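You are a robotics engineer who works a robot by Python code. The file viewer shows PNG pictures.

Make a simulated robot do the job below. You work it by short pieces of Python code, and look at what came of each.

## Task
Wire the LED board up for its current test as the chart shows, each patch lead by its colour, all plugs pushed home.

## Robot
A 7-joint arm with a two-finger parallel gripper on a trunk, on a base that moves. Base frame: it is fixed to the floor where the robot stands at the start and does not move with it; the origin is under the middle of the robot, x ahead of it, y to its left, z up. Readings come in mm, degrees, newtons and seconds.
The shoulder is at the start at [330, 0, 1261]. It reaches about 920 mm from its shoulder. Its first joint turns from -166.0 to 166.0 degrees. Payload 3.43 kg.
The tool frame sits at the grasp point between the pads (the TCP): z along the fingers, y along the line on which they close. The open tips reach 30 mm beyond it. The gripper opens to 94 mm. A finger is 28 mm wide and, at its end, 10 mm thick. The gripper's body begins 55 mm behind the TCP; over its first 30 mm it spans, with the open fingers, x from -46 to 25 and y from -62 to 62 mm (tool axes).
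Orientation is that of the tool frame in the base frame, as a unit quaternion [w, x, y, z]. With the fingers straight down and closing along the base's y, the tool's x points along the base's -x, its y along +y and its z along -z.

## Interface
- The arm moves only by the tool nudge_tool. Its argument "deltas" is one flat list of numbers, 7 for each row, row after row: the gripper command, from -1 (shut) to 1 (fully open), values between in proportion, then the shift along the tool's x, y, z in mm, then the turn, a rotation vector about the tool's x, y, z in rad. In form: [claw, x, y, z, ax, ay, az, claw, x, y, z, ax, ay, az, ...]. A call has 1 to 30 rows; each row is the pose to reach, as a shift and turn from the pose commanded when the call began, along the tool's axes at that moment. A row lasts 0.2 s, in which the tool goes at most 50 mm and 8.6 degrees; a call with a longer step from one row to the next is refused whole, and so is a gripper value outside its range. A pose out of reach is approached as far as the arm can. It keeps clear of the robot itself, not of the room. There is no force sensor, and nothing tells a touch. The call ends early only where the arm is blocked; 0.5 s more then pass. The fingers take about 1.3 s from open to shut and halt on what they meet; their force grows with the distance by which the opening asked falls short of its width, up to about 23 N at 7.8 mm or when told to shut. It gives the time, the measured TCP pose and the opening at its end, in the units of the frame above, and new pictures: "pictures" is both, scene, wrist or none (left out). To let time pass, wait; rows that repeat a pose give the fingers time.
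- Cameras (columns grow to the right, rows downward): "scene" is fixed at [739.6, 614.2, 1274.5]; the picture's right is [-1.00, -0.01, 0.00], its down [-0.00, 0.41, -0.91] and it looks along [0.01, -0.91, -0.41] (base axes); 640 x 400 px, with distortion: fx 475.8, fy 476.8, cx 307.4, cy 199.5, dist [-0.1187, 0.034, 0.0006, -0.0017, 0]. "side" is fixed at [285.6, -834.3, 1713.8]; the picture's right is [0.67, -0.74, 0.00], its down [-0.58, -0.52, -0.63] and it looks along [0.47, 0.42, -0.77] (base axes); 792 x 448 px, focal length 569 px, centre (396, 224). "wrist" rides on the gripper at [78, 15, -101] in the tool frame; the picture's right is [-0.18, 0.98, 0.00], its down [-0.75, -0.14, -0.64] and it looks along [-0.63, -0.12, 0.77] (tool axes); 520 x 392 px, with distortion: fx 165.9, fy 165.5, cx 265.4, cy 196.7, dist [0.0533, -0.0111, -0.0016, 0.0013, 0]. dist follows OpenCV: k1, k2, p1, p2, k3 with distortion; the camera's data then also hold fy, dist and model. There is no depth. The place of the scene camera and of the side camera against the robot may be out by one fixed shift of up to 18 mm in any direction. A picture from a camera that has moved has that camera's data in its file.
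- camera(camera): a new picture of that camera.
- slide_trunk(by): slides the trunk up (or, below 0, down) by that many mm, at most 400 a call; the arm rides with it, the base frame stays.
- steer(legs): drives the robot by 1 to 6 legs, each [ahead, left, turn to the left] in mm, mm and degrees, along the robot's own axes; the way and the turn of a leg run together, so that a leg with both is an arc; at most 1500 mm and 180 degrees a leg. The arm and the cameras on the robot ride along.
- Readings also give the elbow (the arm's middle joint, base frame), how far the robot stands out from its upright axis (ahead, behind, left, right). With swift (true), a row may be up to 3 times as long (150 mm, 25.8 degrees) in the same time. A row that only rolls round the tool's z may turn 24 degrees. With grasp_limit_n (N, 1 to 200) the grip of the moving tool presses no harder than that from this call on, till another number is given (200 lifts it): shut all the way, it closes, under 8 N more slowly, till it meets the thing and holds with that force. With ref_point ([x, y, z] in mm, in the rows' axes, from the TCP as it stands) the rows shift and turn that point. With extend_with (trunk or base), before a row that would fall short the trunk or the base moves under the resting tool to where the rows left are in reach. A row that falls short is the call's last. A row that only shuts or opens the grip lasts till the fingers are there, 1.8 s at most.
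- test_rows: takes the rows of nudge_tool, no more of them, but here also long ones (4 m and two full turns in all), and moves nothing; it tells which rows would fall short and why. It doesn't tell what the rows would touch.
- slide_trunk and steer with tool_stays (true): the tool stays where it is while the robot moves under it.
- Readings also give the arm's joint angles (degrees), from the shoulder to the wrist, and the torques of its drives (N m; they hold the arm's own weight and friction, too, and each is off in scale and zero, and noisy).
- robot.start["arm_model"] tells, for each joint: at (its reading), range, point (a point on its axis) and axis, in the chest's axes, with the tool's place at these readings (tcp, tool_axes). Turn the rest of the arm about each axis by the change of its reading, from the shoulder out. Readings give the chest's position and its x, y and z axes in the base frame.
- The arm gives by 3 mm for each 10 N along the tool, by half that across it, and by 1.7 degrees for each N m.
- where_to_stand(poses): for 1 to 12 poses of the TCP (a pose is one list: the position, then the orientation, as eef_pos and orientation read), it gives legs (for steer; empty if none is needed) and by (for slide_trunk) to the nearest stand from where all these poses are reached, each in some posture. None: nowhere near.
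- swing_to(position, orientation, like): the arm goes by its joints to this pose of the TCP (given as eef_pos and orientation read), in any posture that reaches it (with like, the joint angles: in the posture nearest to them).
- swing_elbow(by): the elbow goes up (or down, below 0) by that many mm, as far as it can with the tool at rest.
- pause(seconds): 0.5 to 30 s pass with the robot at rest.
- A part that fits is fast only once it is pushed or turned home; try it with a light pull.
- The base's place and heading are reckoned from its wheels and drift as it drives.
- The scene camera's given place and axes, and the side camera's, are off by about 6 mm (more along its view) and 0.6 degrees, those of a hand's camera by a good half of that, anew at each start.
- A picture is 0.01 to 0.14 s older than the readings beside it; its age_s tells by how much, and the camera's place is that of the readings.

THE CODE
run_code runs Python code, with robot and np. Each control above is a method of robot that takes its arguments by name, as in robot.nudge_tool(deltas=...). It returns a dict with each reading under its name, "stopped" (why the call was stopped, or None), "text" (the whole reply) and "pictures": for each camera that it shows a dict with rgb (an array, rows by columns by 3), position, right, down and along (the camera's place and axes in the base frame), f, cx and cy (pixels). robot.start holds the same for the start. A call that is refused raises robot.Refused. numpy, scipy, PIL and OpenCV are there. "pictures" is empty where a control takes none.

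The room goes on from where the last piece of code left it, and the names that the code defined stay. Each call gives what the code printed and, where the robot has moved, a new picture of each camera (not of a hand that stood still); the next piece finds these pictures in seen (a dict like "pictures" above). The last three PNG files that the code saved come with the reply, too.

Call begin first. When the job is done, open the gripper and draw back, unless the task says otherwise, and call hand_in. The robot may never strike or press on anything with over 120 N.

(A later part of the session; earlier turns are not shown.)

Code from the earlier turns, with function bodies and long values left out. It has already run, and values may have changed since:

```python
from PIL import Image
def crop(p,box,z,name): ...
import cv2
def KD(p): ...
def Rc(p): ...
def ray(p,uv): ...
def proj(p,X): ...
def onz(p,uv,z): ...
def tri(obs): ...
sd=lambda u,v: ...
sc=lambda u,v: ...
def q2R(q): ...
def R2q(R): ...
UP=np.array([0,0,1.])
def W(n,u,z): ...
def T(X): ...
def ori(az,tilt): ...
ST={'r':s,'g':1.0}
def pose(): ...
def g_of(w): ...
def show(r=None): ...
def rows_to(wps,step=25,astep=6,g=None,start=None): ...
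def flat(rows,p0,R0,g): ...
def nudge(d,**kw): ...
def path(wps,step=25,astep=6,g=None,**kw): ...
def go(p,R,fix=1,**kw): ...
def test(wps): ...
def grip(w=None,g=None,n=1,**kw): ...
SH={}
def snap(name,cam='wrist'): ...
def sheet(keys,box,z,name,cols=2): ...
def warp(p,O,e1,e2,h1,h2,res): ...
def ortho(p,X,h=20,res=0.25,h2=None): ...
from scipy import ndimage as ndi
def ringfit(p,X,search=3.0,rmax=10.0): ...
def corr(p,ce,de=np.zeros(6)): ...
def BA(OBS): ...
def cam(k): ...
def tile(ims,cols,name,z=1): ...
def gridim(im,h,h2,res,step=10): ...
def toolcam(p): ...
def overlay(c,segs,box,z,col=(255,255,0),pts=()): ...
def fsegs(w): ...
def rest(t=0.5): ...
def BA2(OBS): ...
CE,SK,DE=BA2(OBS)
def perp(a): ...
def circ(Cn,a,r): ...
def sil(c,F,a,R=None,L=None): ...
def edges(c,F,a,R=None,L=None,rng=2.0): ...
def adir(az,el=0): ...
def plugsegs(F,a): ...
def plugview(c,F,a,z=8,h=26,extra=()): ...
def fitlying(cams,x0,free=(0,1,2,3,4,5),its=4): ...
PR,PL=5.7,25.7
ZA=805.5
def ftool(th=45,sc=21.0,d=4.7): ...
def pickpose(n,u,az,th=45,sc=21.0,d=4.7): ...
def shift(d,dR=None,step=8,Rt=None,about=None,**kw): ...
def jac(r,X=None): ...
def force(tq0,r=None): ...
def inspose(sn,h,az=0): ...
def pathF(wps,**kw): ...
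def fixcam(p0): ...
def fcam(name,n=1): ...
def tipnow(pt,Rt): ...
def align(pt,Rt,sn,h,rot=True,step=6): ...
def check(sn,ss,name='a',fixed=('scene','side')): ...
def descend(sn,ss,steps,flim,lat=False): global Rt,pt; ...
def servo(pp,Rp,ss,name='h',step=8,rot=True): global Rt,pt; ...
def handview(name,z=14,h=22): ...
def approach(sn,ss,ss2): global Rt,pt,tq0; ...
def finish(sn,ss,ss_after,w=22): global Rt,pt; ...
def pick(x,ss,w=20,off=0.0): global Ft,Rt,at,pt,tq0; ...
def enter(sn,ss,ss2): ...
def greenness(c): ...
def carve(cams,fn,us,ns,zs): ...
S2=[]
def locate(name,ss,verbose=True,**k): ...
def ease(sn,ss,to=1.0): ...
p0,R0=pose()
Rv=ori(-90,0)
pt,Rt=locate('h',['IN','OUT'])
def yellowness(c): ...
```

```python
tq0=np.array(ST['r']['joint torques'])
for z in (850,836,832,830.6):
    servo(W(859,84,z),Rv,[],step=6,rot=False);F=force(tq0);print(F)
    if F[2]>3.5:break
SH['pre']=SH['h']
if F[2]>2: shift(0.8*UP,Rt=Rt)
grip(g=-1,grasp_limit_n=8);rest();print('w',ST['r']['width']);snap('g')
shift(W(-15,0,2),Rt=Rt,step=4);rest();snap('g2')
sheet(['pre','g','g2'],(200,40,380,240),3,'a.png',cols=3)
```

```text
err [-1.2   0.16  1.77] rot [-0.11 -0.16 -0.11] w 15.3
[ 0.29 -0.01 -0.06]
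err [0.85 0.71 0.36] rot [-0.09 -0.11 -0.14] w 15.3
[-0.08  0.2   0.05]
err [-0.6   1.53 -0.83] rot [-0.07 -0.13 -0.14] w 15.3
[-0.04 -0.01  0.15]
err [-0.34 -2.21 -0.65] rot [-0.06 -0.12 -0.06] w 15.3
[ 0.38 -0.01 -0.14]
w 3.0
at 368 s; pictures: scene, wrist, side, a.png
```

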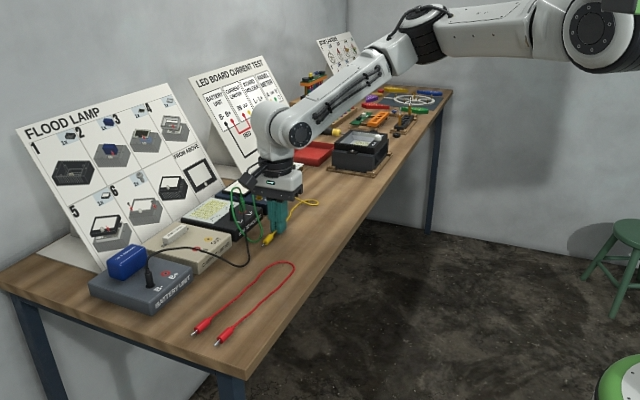

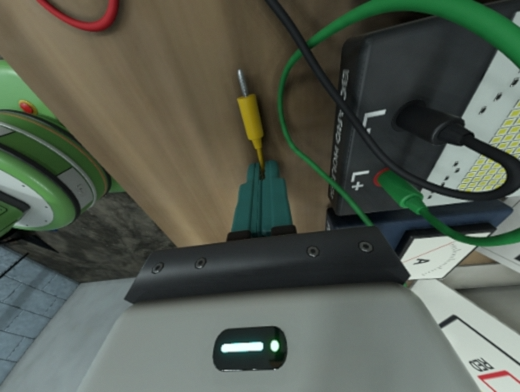

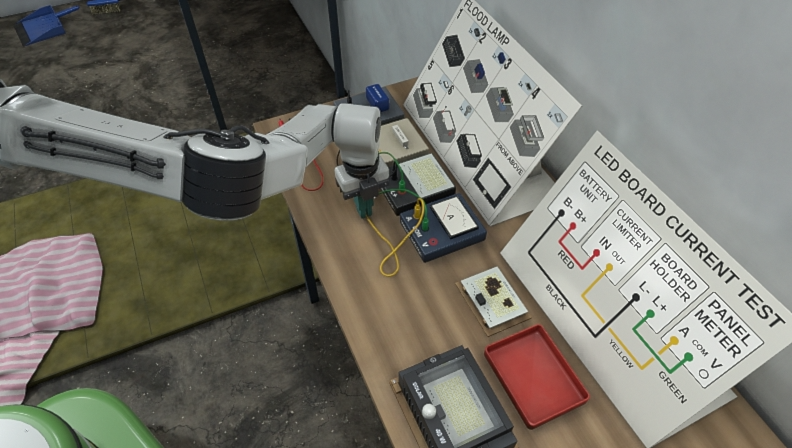

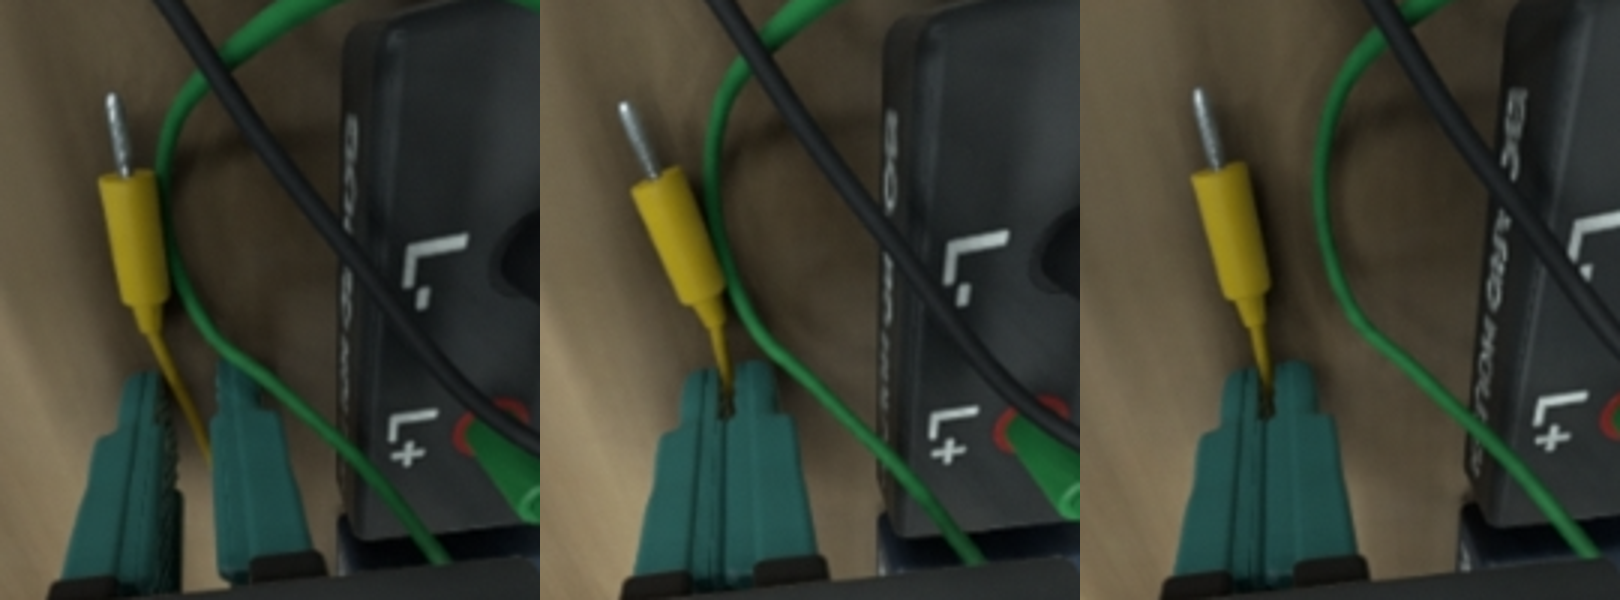

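```python
shift(W(-48,0,0),Rt=Rt,step=6);shift(-2*UP,Rt=Rt);grip(20,grasp_limit_n=200);rest(1.0);snap('g')
shift(60*UP,Rt=Rt,step=12);rest();snap('g2');locate('g2',[])
path([(W(800,85,915),ori(-92,-25)),(W(800,75,885),ori(-92,-45))]);rest();show();snap('h');pt,Rt=locate('h',['IN','OUT'])
sheet(['g','g2'],(200,40,380,240),3,'b.png',cols=2)
Image.fromarray(gridim(ortho(cam('h'),W(805,140,ZA),50,0.1,35),50,35,0.1)).save('a.png')
```

```text
locate 0 d [0.16 0.21 0.07] res [] tcp [795.47  86.94 889.16] read [795.66  87.06 889.3 ]
t 378.7 tcp(n,u,z) [800.49  73.89 885.5 ] zt [ 0.02  0.71 -0.71] w 20.0 q [89.3, 72.5, -99.0, 96.4, 112.8, -61.1, 111.7] elb [371.4, -348.5, 1126.6] stopped None
locate 2 d [1.59 0.05 0.7 ] res [ 0.27 -0.22 -0.18  0.2 ] tcp [799.56  73.83 885.39] read [800.49  73.89 885.5 ]
at 380 s; pictures: scene, wrist, side, b.png, a.png
```

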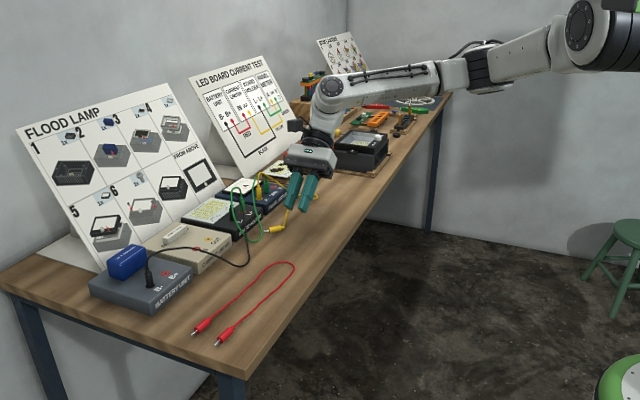

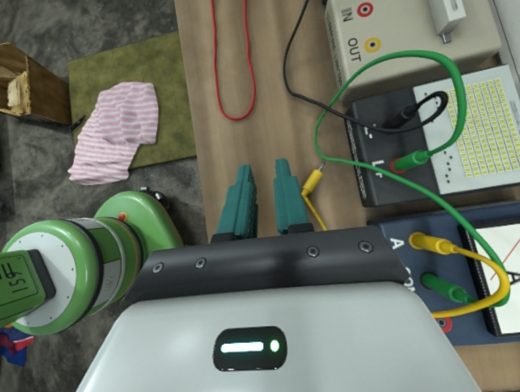

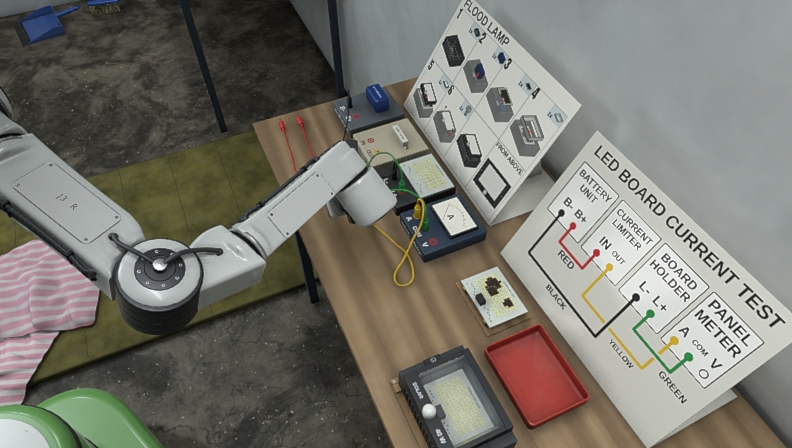

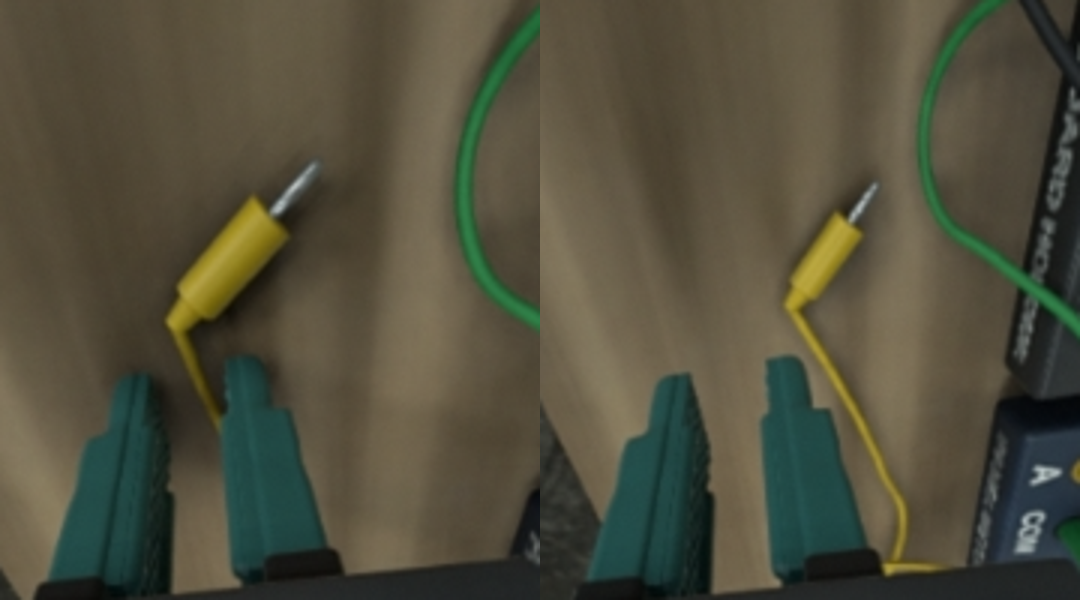

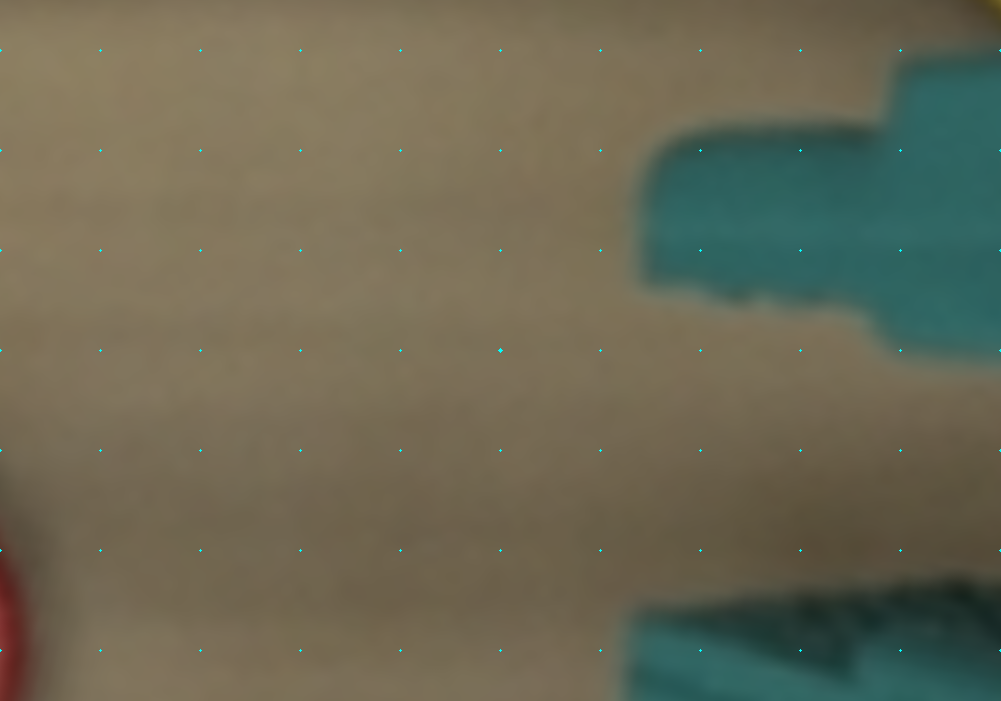

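```python
rest(2.0);snap('h');pt,Rt=locate('h',['IN','OUT'])
Image.fromarray(gridim(ortho(cam('h'),W(855,95,ZA),45,0.1,45),45,45,0.1)).save('a.png')
crop(fcam('scene'),(210,160,330,270),8,'b.png')
```

```text
locate 2 d [1.58 0.05 0.69] res [ 0.34 -0.23 -0.24  0.21] tcp [799.55  73.84 885.37] read [800.49  73.89 885.5 ]
at 386 s; pictures: scene, wrist, side, a.png, b.png
```

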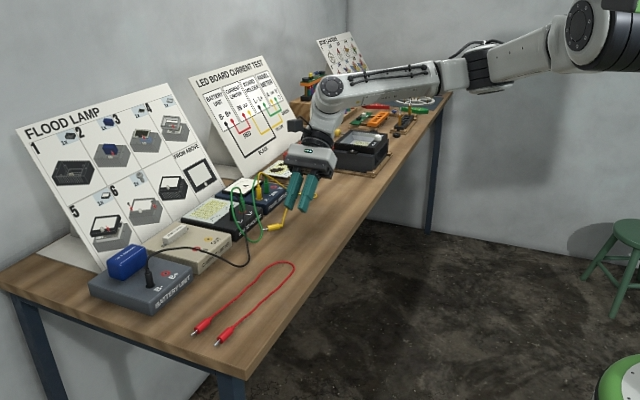

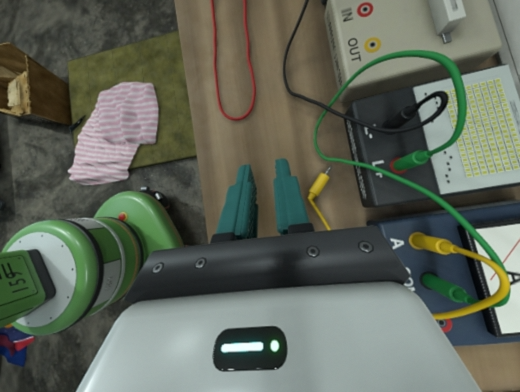

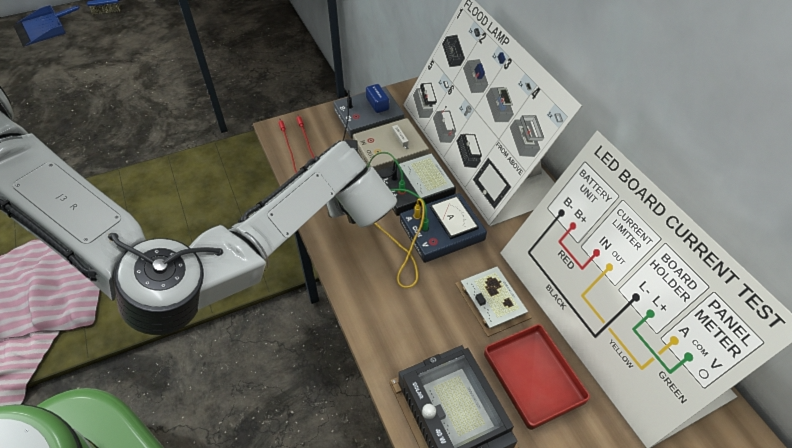

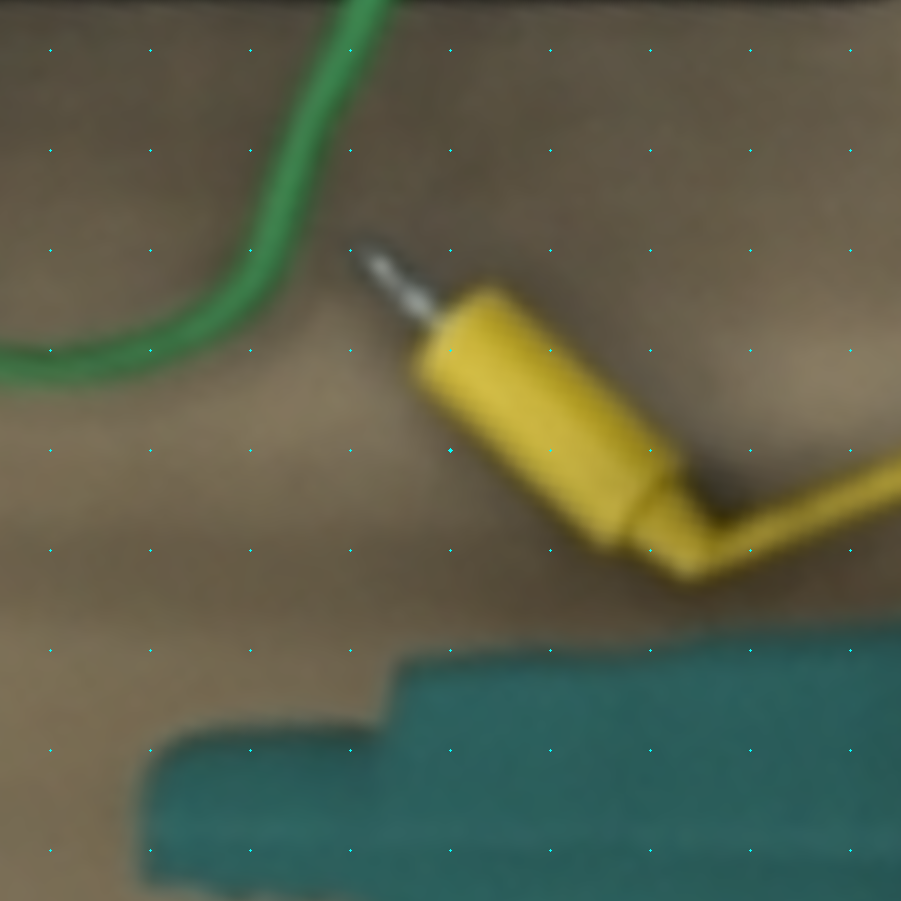

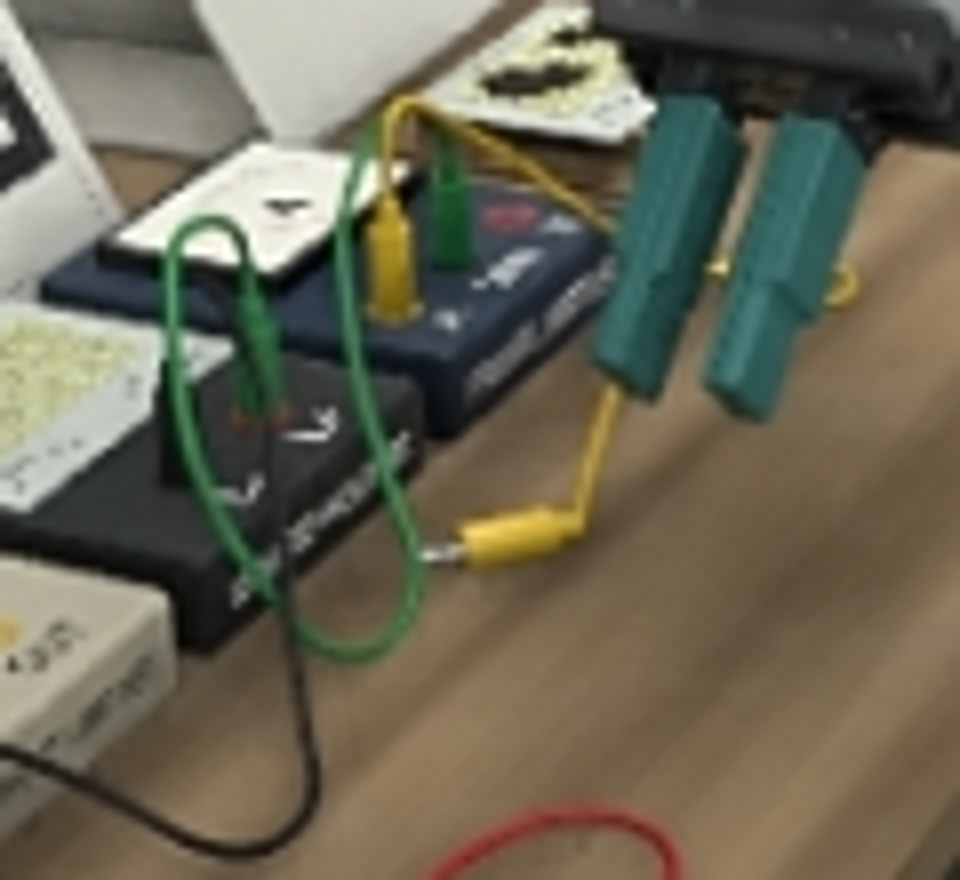

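```python
def redness(c):
    im=c['rgb'].astype(float);return np.clip((im[...,0]-np.maximum(im[...,1],im[...,2])-30)/25,0,1)
def findplug(c,fn,n0,u0,az0,h=45):
    res=0.5;m=fn({'rgb':ortho(c,W(n0,u0,ZA),h,res)})>0.5
    m=cv2.morphologyEx(m.astype(np.uint8),cv2.MORPH_OPEN,cv2.getStructuringElement(cv2.MORPH_ELLIPSE,(17,17)))
    lab,k=ndi.label(m);best=None
    for i in range(1,k+1):
        yy,xx=np.nonzero(lab==i);P=np.c_[n0+h-yy*res,u0+h-xx*res];d=np.linalg.norm(P.mean(0)-[n0,u0])
        if len(P)>500 and (best is None or d<best[0]): best=(d,P)
    P=best[1];cn=P.mean(0);v=np.linalg.svd(P-cn,full_matrices=False)[2][0]
    if v@T(adir(az0))[:2]<0: v=-v
    s_=(P-cn)@v;F=cn+v*(s_.max()-1)
    x,e=fitlying([c],[F[0],F[1],ZA,np.degrees(np.arctan2(v[1],v[0])),PR,PL],free=(0,1,3),its=3)
    return x,e
x,e=findplug(cam('h'),yellowness,857,86,44);print(x,e)
pp,Rp=pickpose(x[0]+5,x[1]-5,x[3]);a_=adir(x[3])
path([(pp+38*UP-32*a_,Rp)],step=25,astep=7);snap('h');pt,Rt=locate('h',['OUT'],False);t1=ST['r']['time_s']
x,e=findplug(cam('h'),yellowness,x[0]-4,x[1]-14,x[3]);print(t1,x,e)
tile([plugview(cam('h'),W(*x[:3]),adir(x[3]),10,35)],1,'c.png')
rest();snap('h');pt,Rt=locate('h',['OUT'],False);x2,e2=fitlying([cam('h')],x,free=(0,1,3),its=3);print(ST['r']['time_s'],x2,e2)
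x=x2
if e2<0.25 and x[0]<882:
    pp,Rp=pickpose(x[0],x[1],x[3],d=5.1,sc=21.3)
    servo(pp+14*UP,Rp,['OUT'],step=12);tq0=np.array(ST['r']['joint torques'])
    x3,e3=fitlying([cam('h')],x,free=(0,1,3),its=3);print(ST['r']['time_s'],x3,e3)
    tile([plugview(cam('h'),W(*x3[:3]),adir(x3[3]),10,35)],1,'b.png')
    if e3<0.25 and np.linalg.norm(x3[:2]-x[:2])<5: x=x3.copy()
    pp,Rp=pickpose(x[0],x[1],x2[3],d=5.1,sc=21.3)
    servo(pp+3*UP,Rp,['OUT'],step=6,rot=False);print(force(tq0))
    if force(tq0)[2]<3:
        servo(pp,Rp,['OUT'],step=3,rot=False);print(force(tq0));SH['pre']=SH['h'];DE['pre']=DE['h']
        grip(g=-1);rest();snap('g');pt,Rt=locate('g',['OUT']);print(ST['r']['width'])
        Ft,at=ftool(45,21.3,ZA-(pt[2]-31.11));Ft[1]=0.6;print(Ft)
        tile(handview('pre')+handview('g'),2,'a.png')
```

```text
[866.88  94.32 805.5   46.85   5.7   25.7 ] 0.09987087320620408
387.7 [866.96  93.8  805.5   47.58   5.7   25.7 ] 0.10138047616541007
388.2 [866.96  93.71 805.5   47.58   5.7   25.7 ] 0.09797571040463042
err [-0.45  0.49 -0.52] rot [-0.16  0.08  0.05] w 20.0
390.0 [868.01  93.57 805.5   46.19   5.7   25.7 ] 0.20272253625166153
err [-0.79  0.17 -0.56] rot [-0.13  0.07  0.03] w 20.0
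[-0.29 -0.36  0.73]
err [-0.71  0.82 -0.05] rot [-0.11  0.09  0.03] w 20.0
[ 0.24 -0.39  0.02]
skip OUT 0.53
locate 0 d [ 0.96 -0.09  0.2 ] res [] tcp [846.85  68.73 831.21] read [847.81  68.55 831.4 ]
10.8
[ 4.88  0.6  41.25]
at 394 s; pictures: scene, wrist, side, c.png, b.png, a.png
```

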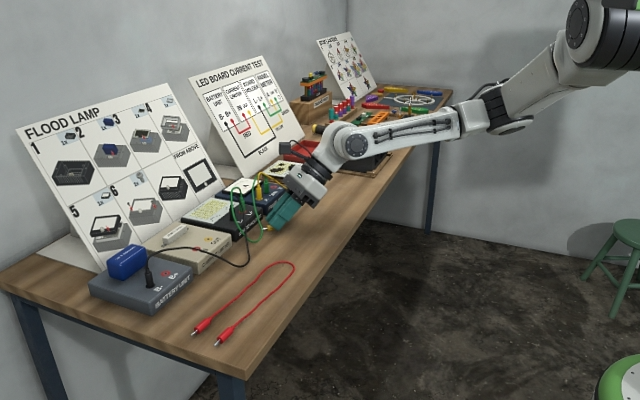

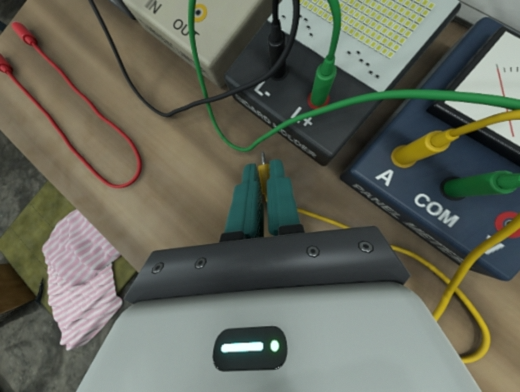

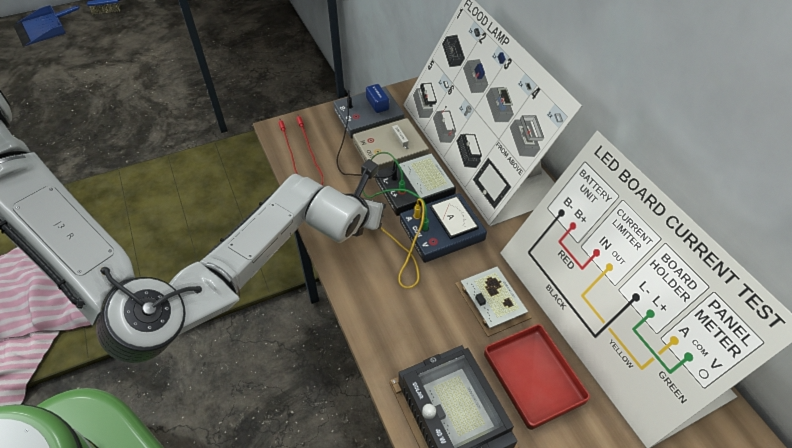

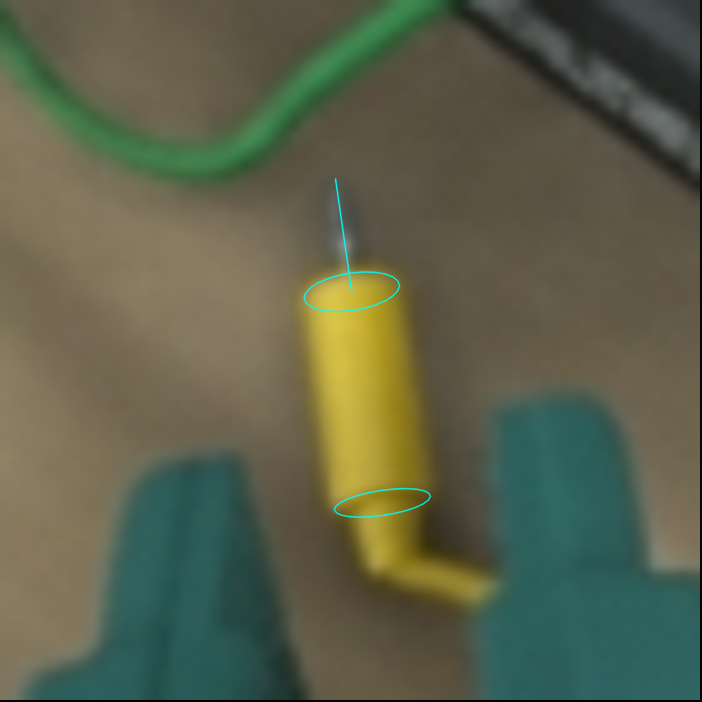

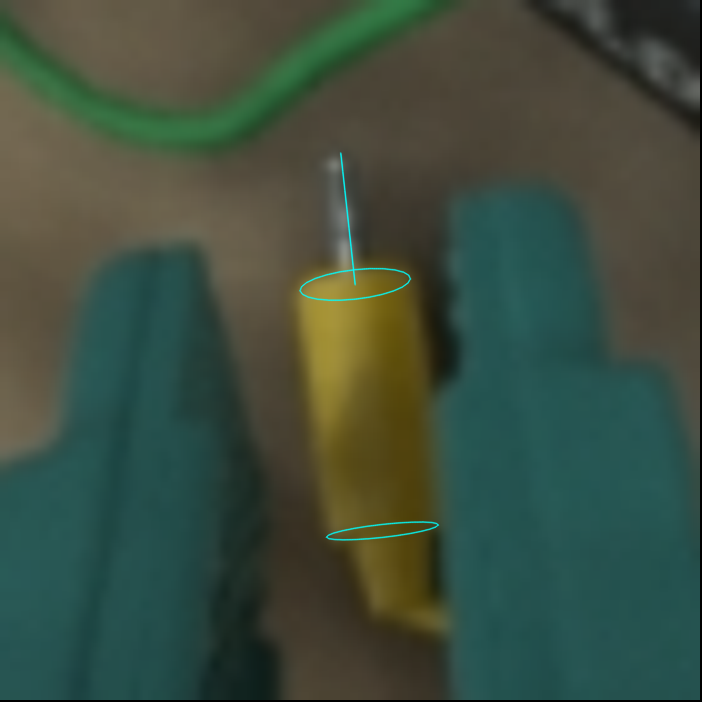

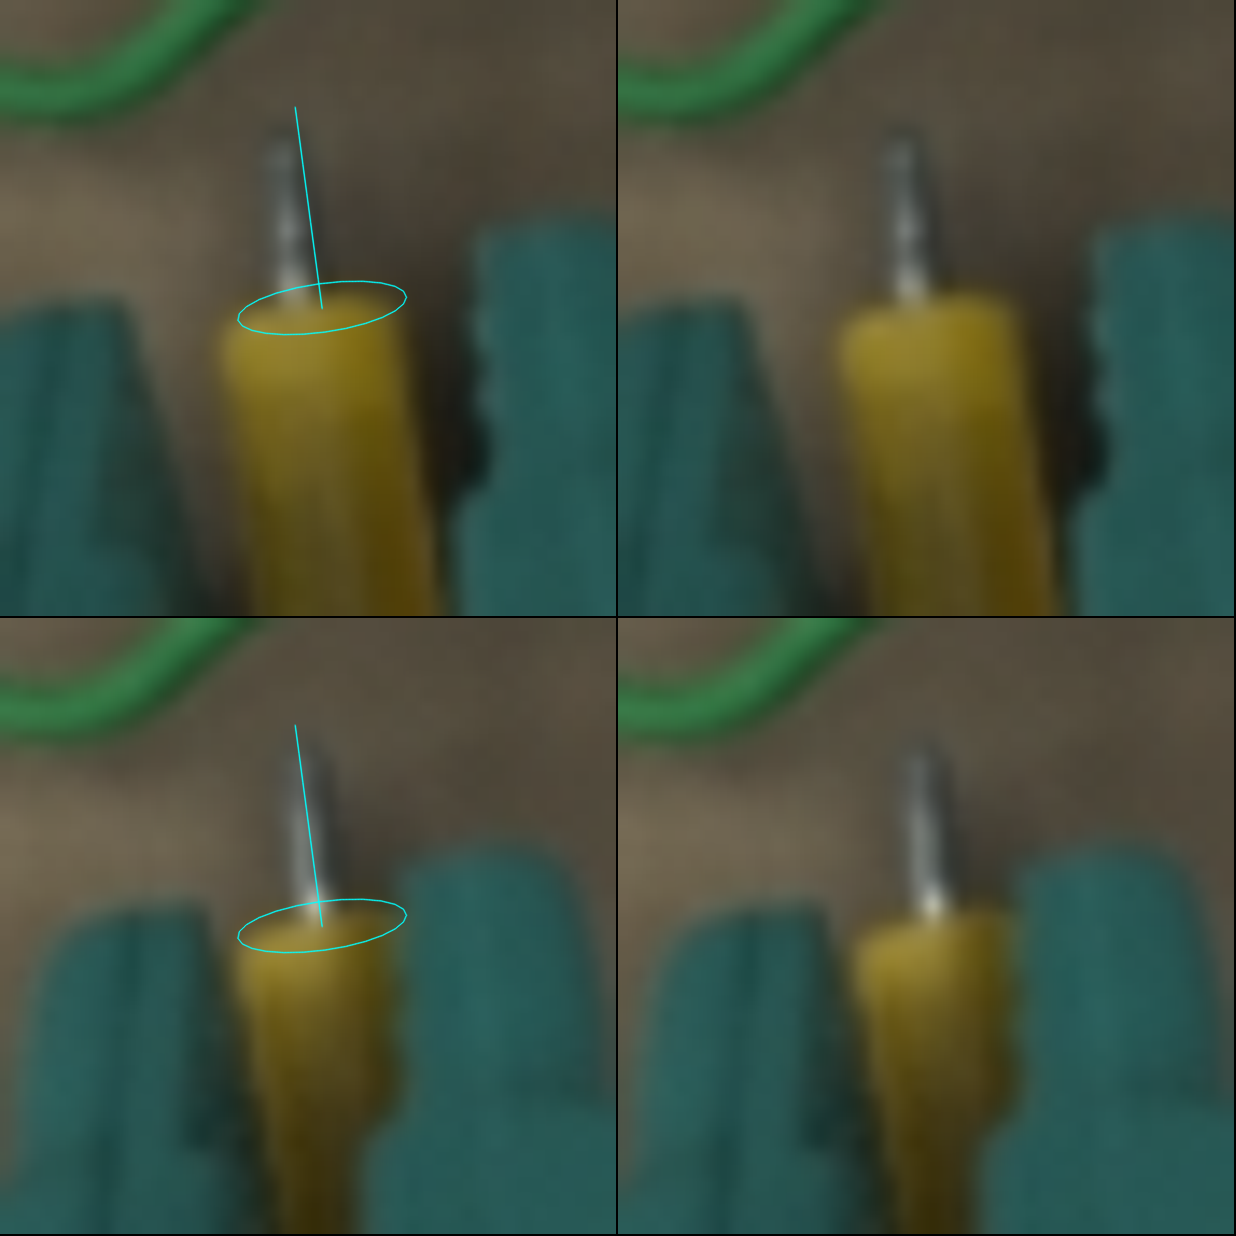

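```python
Ft,at=ftool(45,20.2,5.2);Ft[1]=0.5
p1,R1=inspose('OUT',25);R0=pose()[1]
pathF([(W(848,76,822),R0),(W(825,85,870),R0),(W(835,150,885),ori(-60,0)),(W(870,200,890),R1)],step=12);rest();show();snap('a')
pt,Rt=locate('a',['IN','OUT'])
tile(handview('a'),2,'a.png')
crop(fcam('side'),(320,110,480,300),5.5,'b.png')
crop(fcam('scene'),(170,150,330,290),6,'c.png')
```

```text
t 403.1 tcp(n,u,z) [843.65 200.77 921.7 ] zt [ 0.71 -0.   -0.71] w 10.7 q [66.4, 85.5, -125.6, 120.2, 16.4, -67.5, 106.8] elb [505.5, -327.0, 1190.1] stopped None
locate 2 d [-0.    0.25 -0.74] res [ 0.36  0.73 -0.19 -0.34] tcp [843.45 200.34 922.16] read [843.65 200.77 921.7 ]
at 403 s; pictures: scene, wrist, side, a.png, b.png, c.png
```

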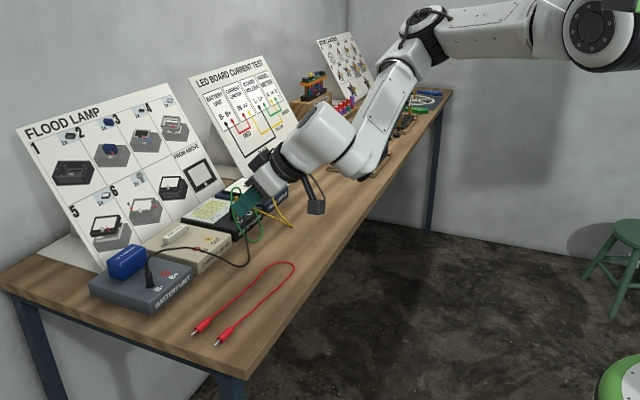

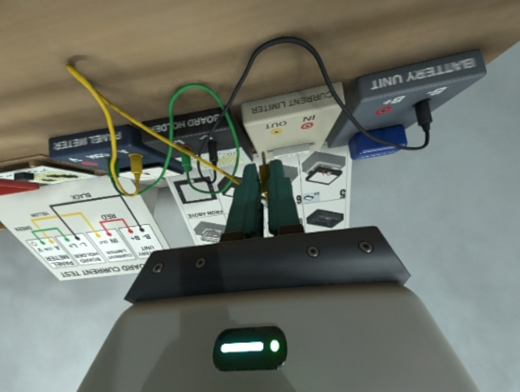

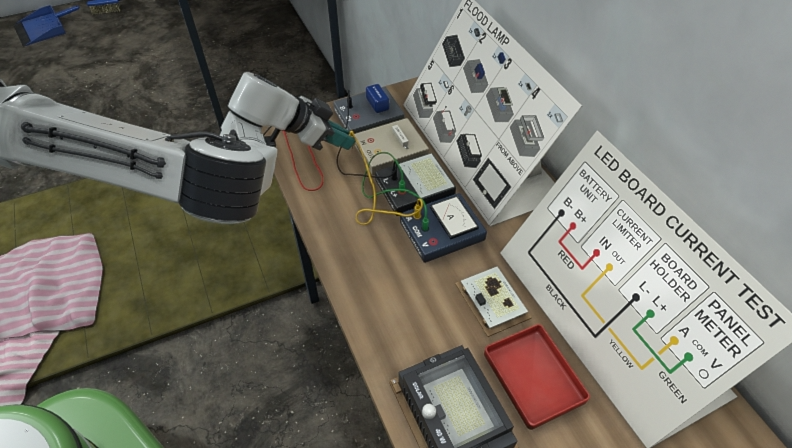

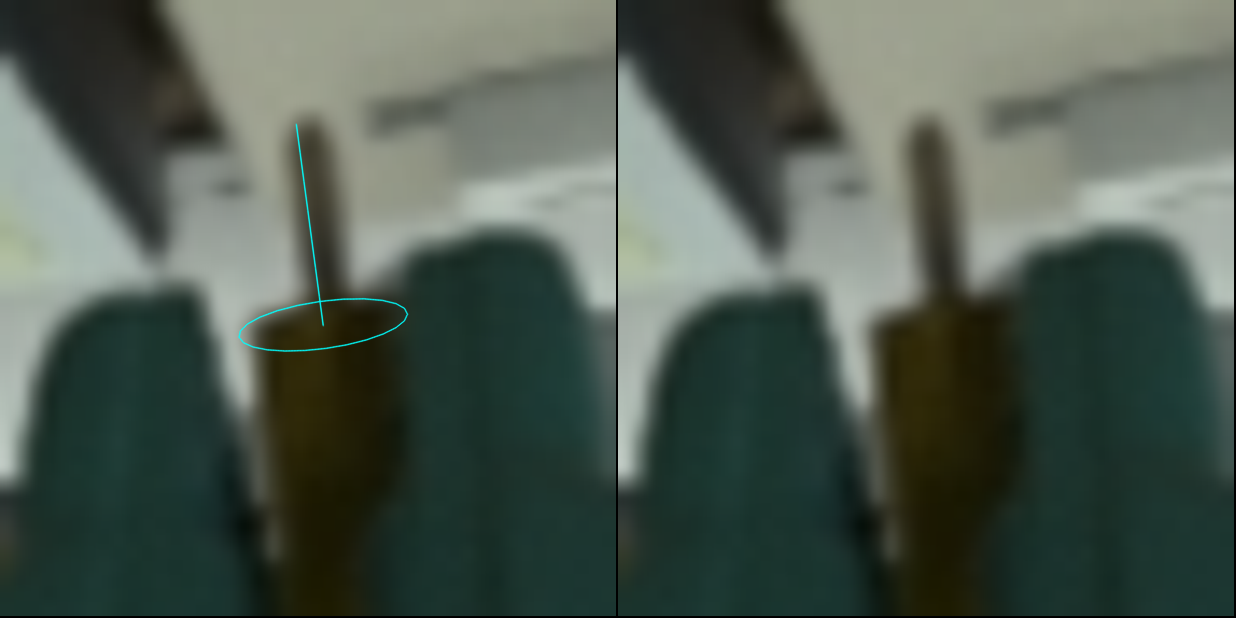

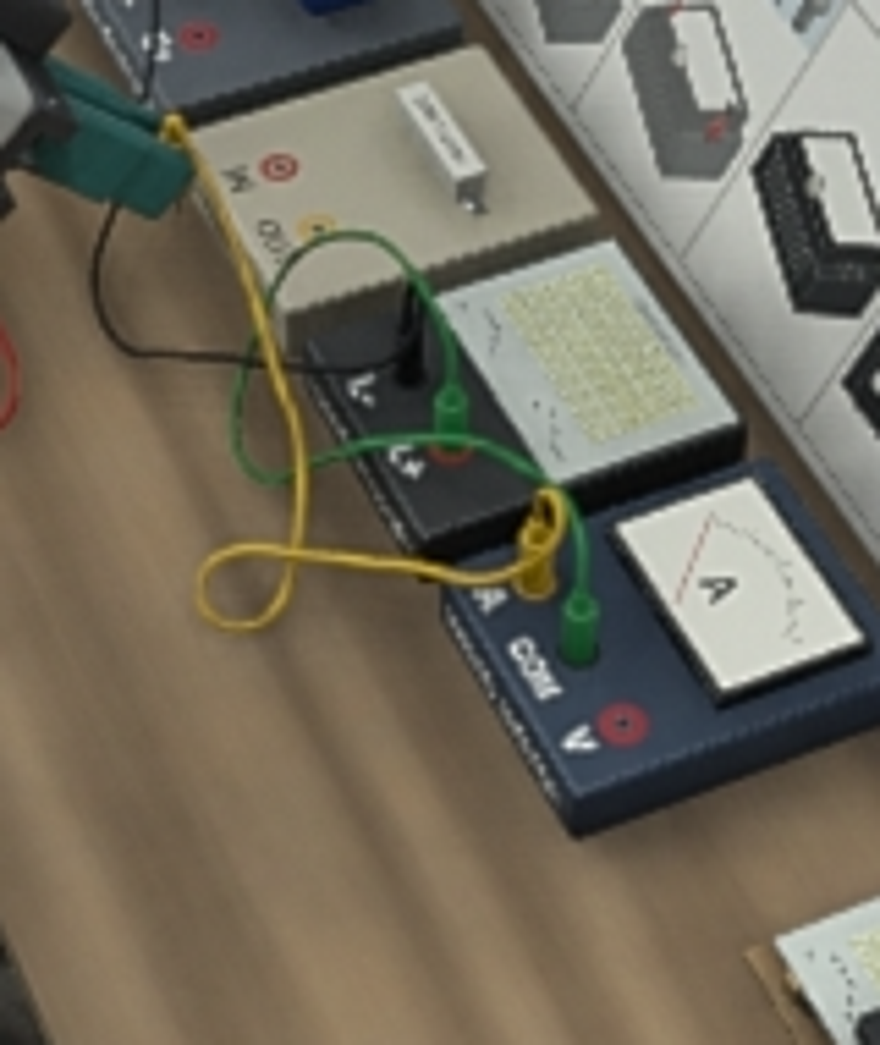

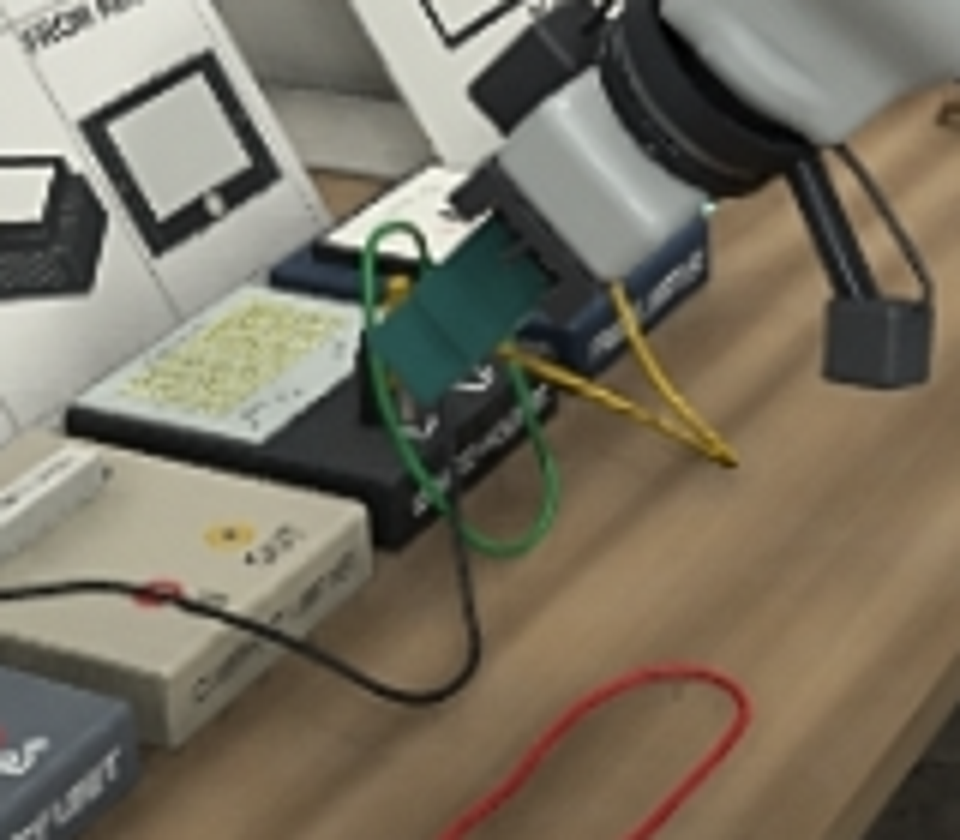

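```python
Ft[1]=1.0;at[1]=0.025;at/=np.linalg.norm(at)
p1,R1=inspose('OUT',12)
pathF([(W(915,218,878),R1),(p1+R1@Ft,R1)],step=8)
SS=['OUT','IN','B+'];S2=['IN','B+']
pt,Rt=check('OUT',SS)
crop(fcam('side'),(320,110,480,300),5.5,'b.png')
```

```text
locate 3 d [ 0.2  -0.2   1.48] res [-0.08 -0.02  0.47  0.8  -0.26 -0.37] tcp [904.08 213.68 887.74] read [903.39 213.55 888.2 ]
tip-socket [-1.19 -1.6  12.42] axis [ 0.01  0.02 -1.  ] w 10.7
at 406 s; pictures: scene, wrist, side, a.png, b.png
```

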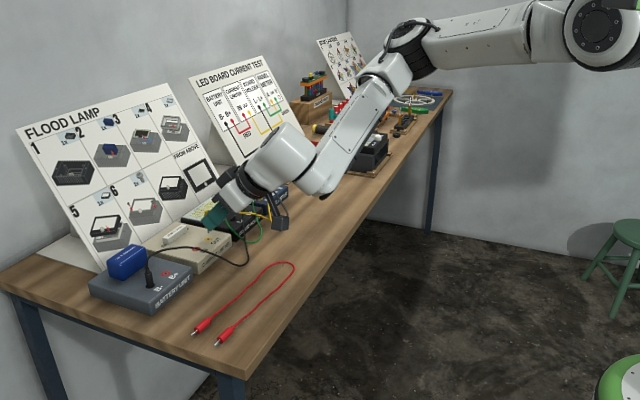

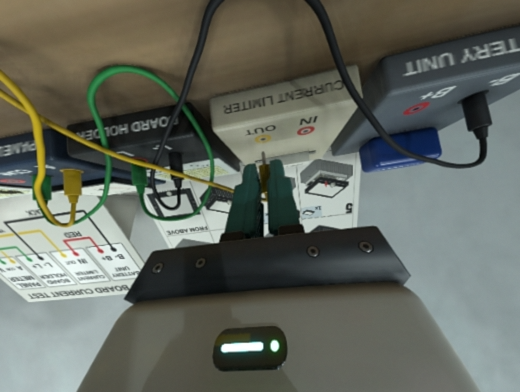

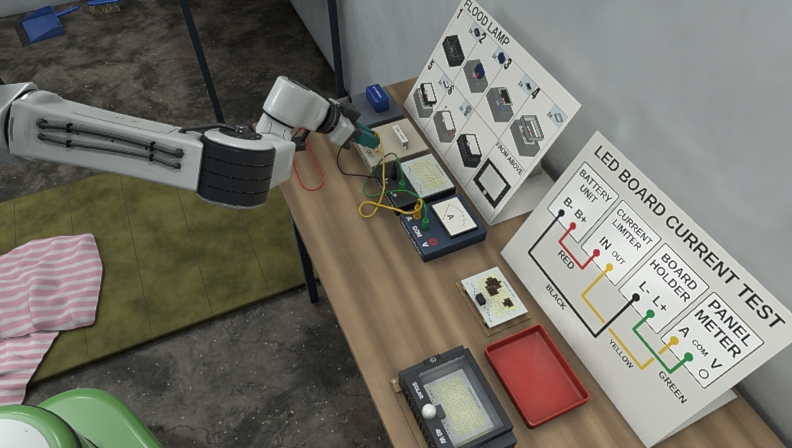

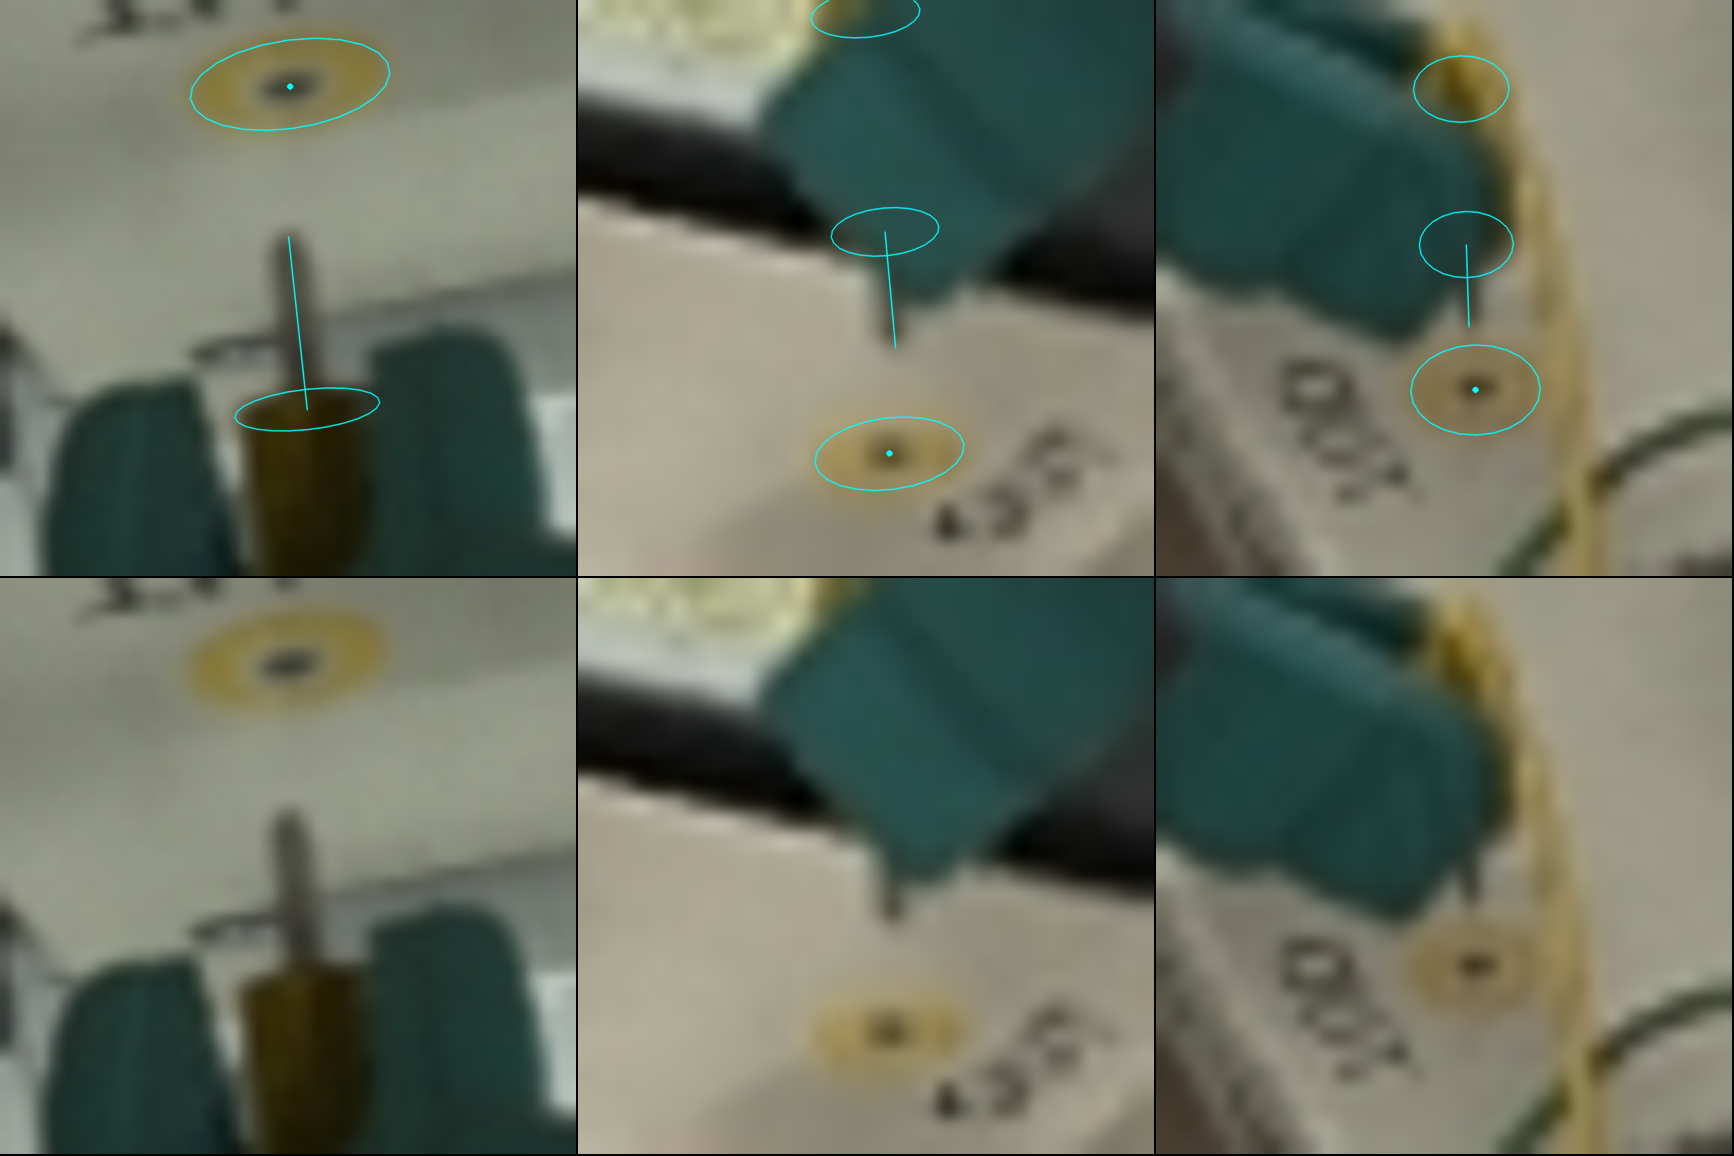

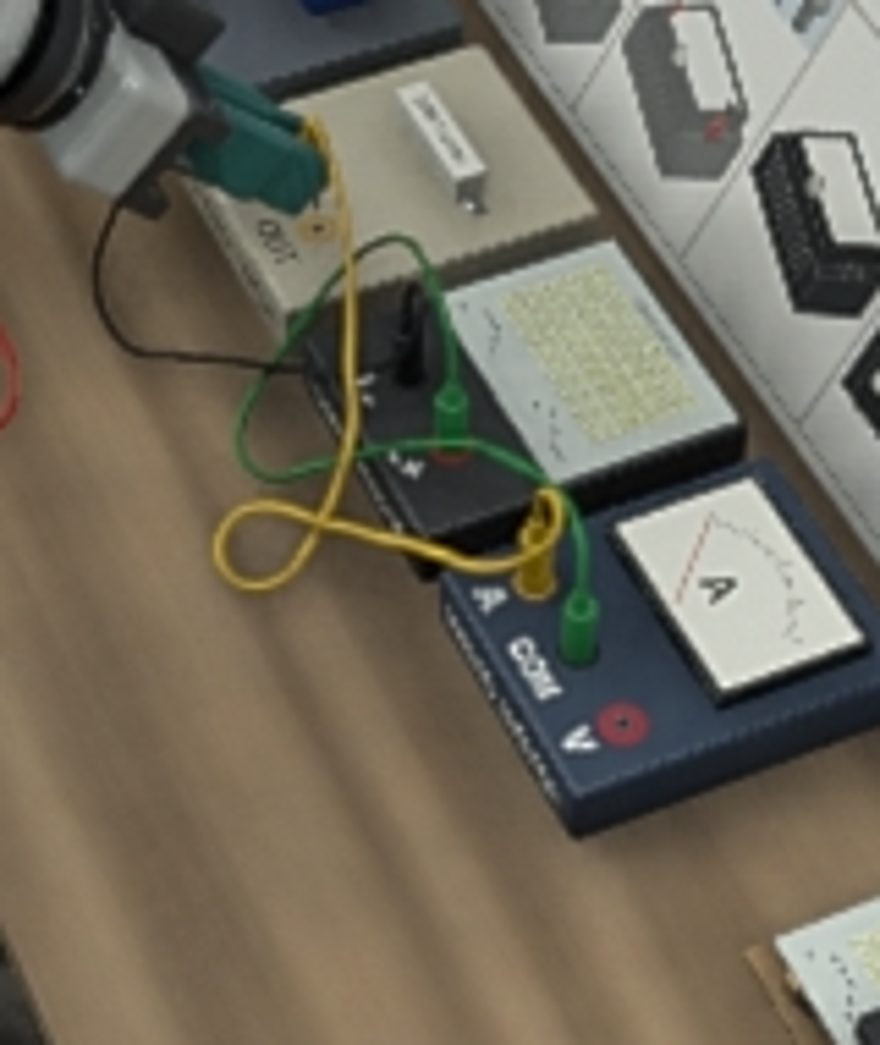

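```python
ok=enter('OUT',SS,S2);print(ok)
if ok:
    descend('OUT',S2,[3,3,3,2,2,2,2,2],14)
    ease('OUT',S2)
    grip(15);shift(2.0*UP,Rt=Rt);grip(g=-1);rest();Ft=Ft+2.0*at;print('regripped',ST['r']['width'],force(tq0))
    descend('OUT',S2,[2,2,2,2,2,1.5,1.5],14.5)
pt,Rt=check('OUT',S2)
```

```text
[0.69 0.19 7.17]
[0.64 0.24 2.39]
dz 1.5 tip [-0.02  0.82  0.66] F [-0.24  0.03  0.46] w 10.7
dz 1.5 tip [ 0.77 -0.03 -0.97] F [ 1.03  0.38 -0.56] w 10.7
dz 1.5 tip [-0.06 -0.06 -2.11] F [-0.73  0.06  0.61] w 10.7
dz 1.5 tip [-0.31 -0.11 -2.96] F [2.3  1.1  1.73] w 10.7
dz 1.5 tip [ 0.32  0.21 -4.01] F [2.5  0.59 1.73] w 10.7
True
dz 3 tip [ 0.26  0.14 -7.12] F [0.91 0.   2.3 ] w 10.7
dz 3 tip [ 0.07  0.11 -8.07] F [-0.12  0.07  5.82] w 10.7
dz 3 tip [ 0.35  0.1  -9.6 ] F [-1.18  1.08  9.49] w 10.7
dz 2 tip [ -0.11  -0.01 -12.73] F [-0.03  0.36  8.04] w 10.7
dz 2 tip [  0.33   0.05 -14.05] F [-1.89  0.78 10.84] w 10.7
dz 2 tip [  0.71   0.26 -13.87] F [-1.51  0.1  13.07] w 10.7
dz 2 tip [  0.45  -0.09 -13.84] F [-2.15 -0.07 16.64] w 10.7
dz -4 tip [  0.04  -0.01 -13.8 ] F [-0.77  0.16 11.16] w 10.7
dz -4 tip [  0.52   0.24 -14.09] F [2.69 1.35 2.63] w 10.7
dz -1.0 tip [  0.42   0.18 -14.04] F [0.02 0.8  0.78] w 10.7
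regripped 10.8 [ 0.93  0.27 -0.28]
dz 2 tip [  0.96  -0.55 -13.48] F [1.6  0.52 4.03] w 10.7
dz 2 tip [  0.97  -0.33 -13.55] F [0.46 0.13 5.84] w 10.7
dz 2 tip [  0.78  -0.34 -13.57] F [ 0.86  0.61 10.05] w 10.7
dz 2 tip [  1.7    0.12 -13.81] F [-1.9  -0.65 14.56] w 10.7
locate 2 d [-0.32 -0.93 -0.46] res [-0.53  1.05  0.05 -0.46] tcp [906.51 216.36 863.29] read [905.9  216.81 862.3 ]
tip-socket [  1.72   0.14 -13.79] axis [ 0.02  0.   -1.  ] w 10.7
at 430 s; pictures: scene, wrist, side, a.png
```

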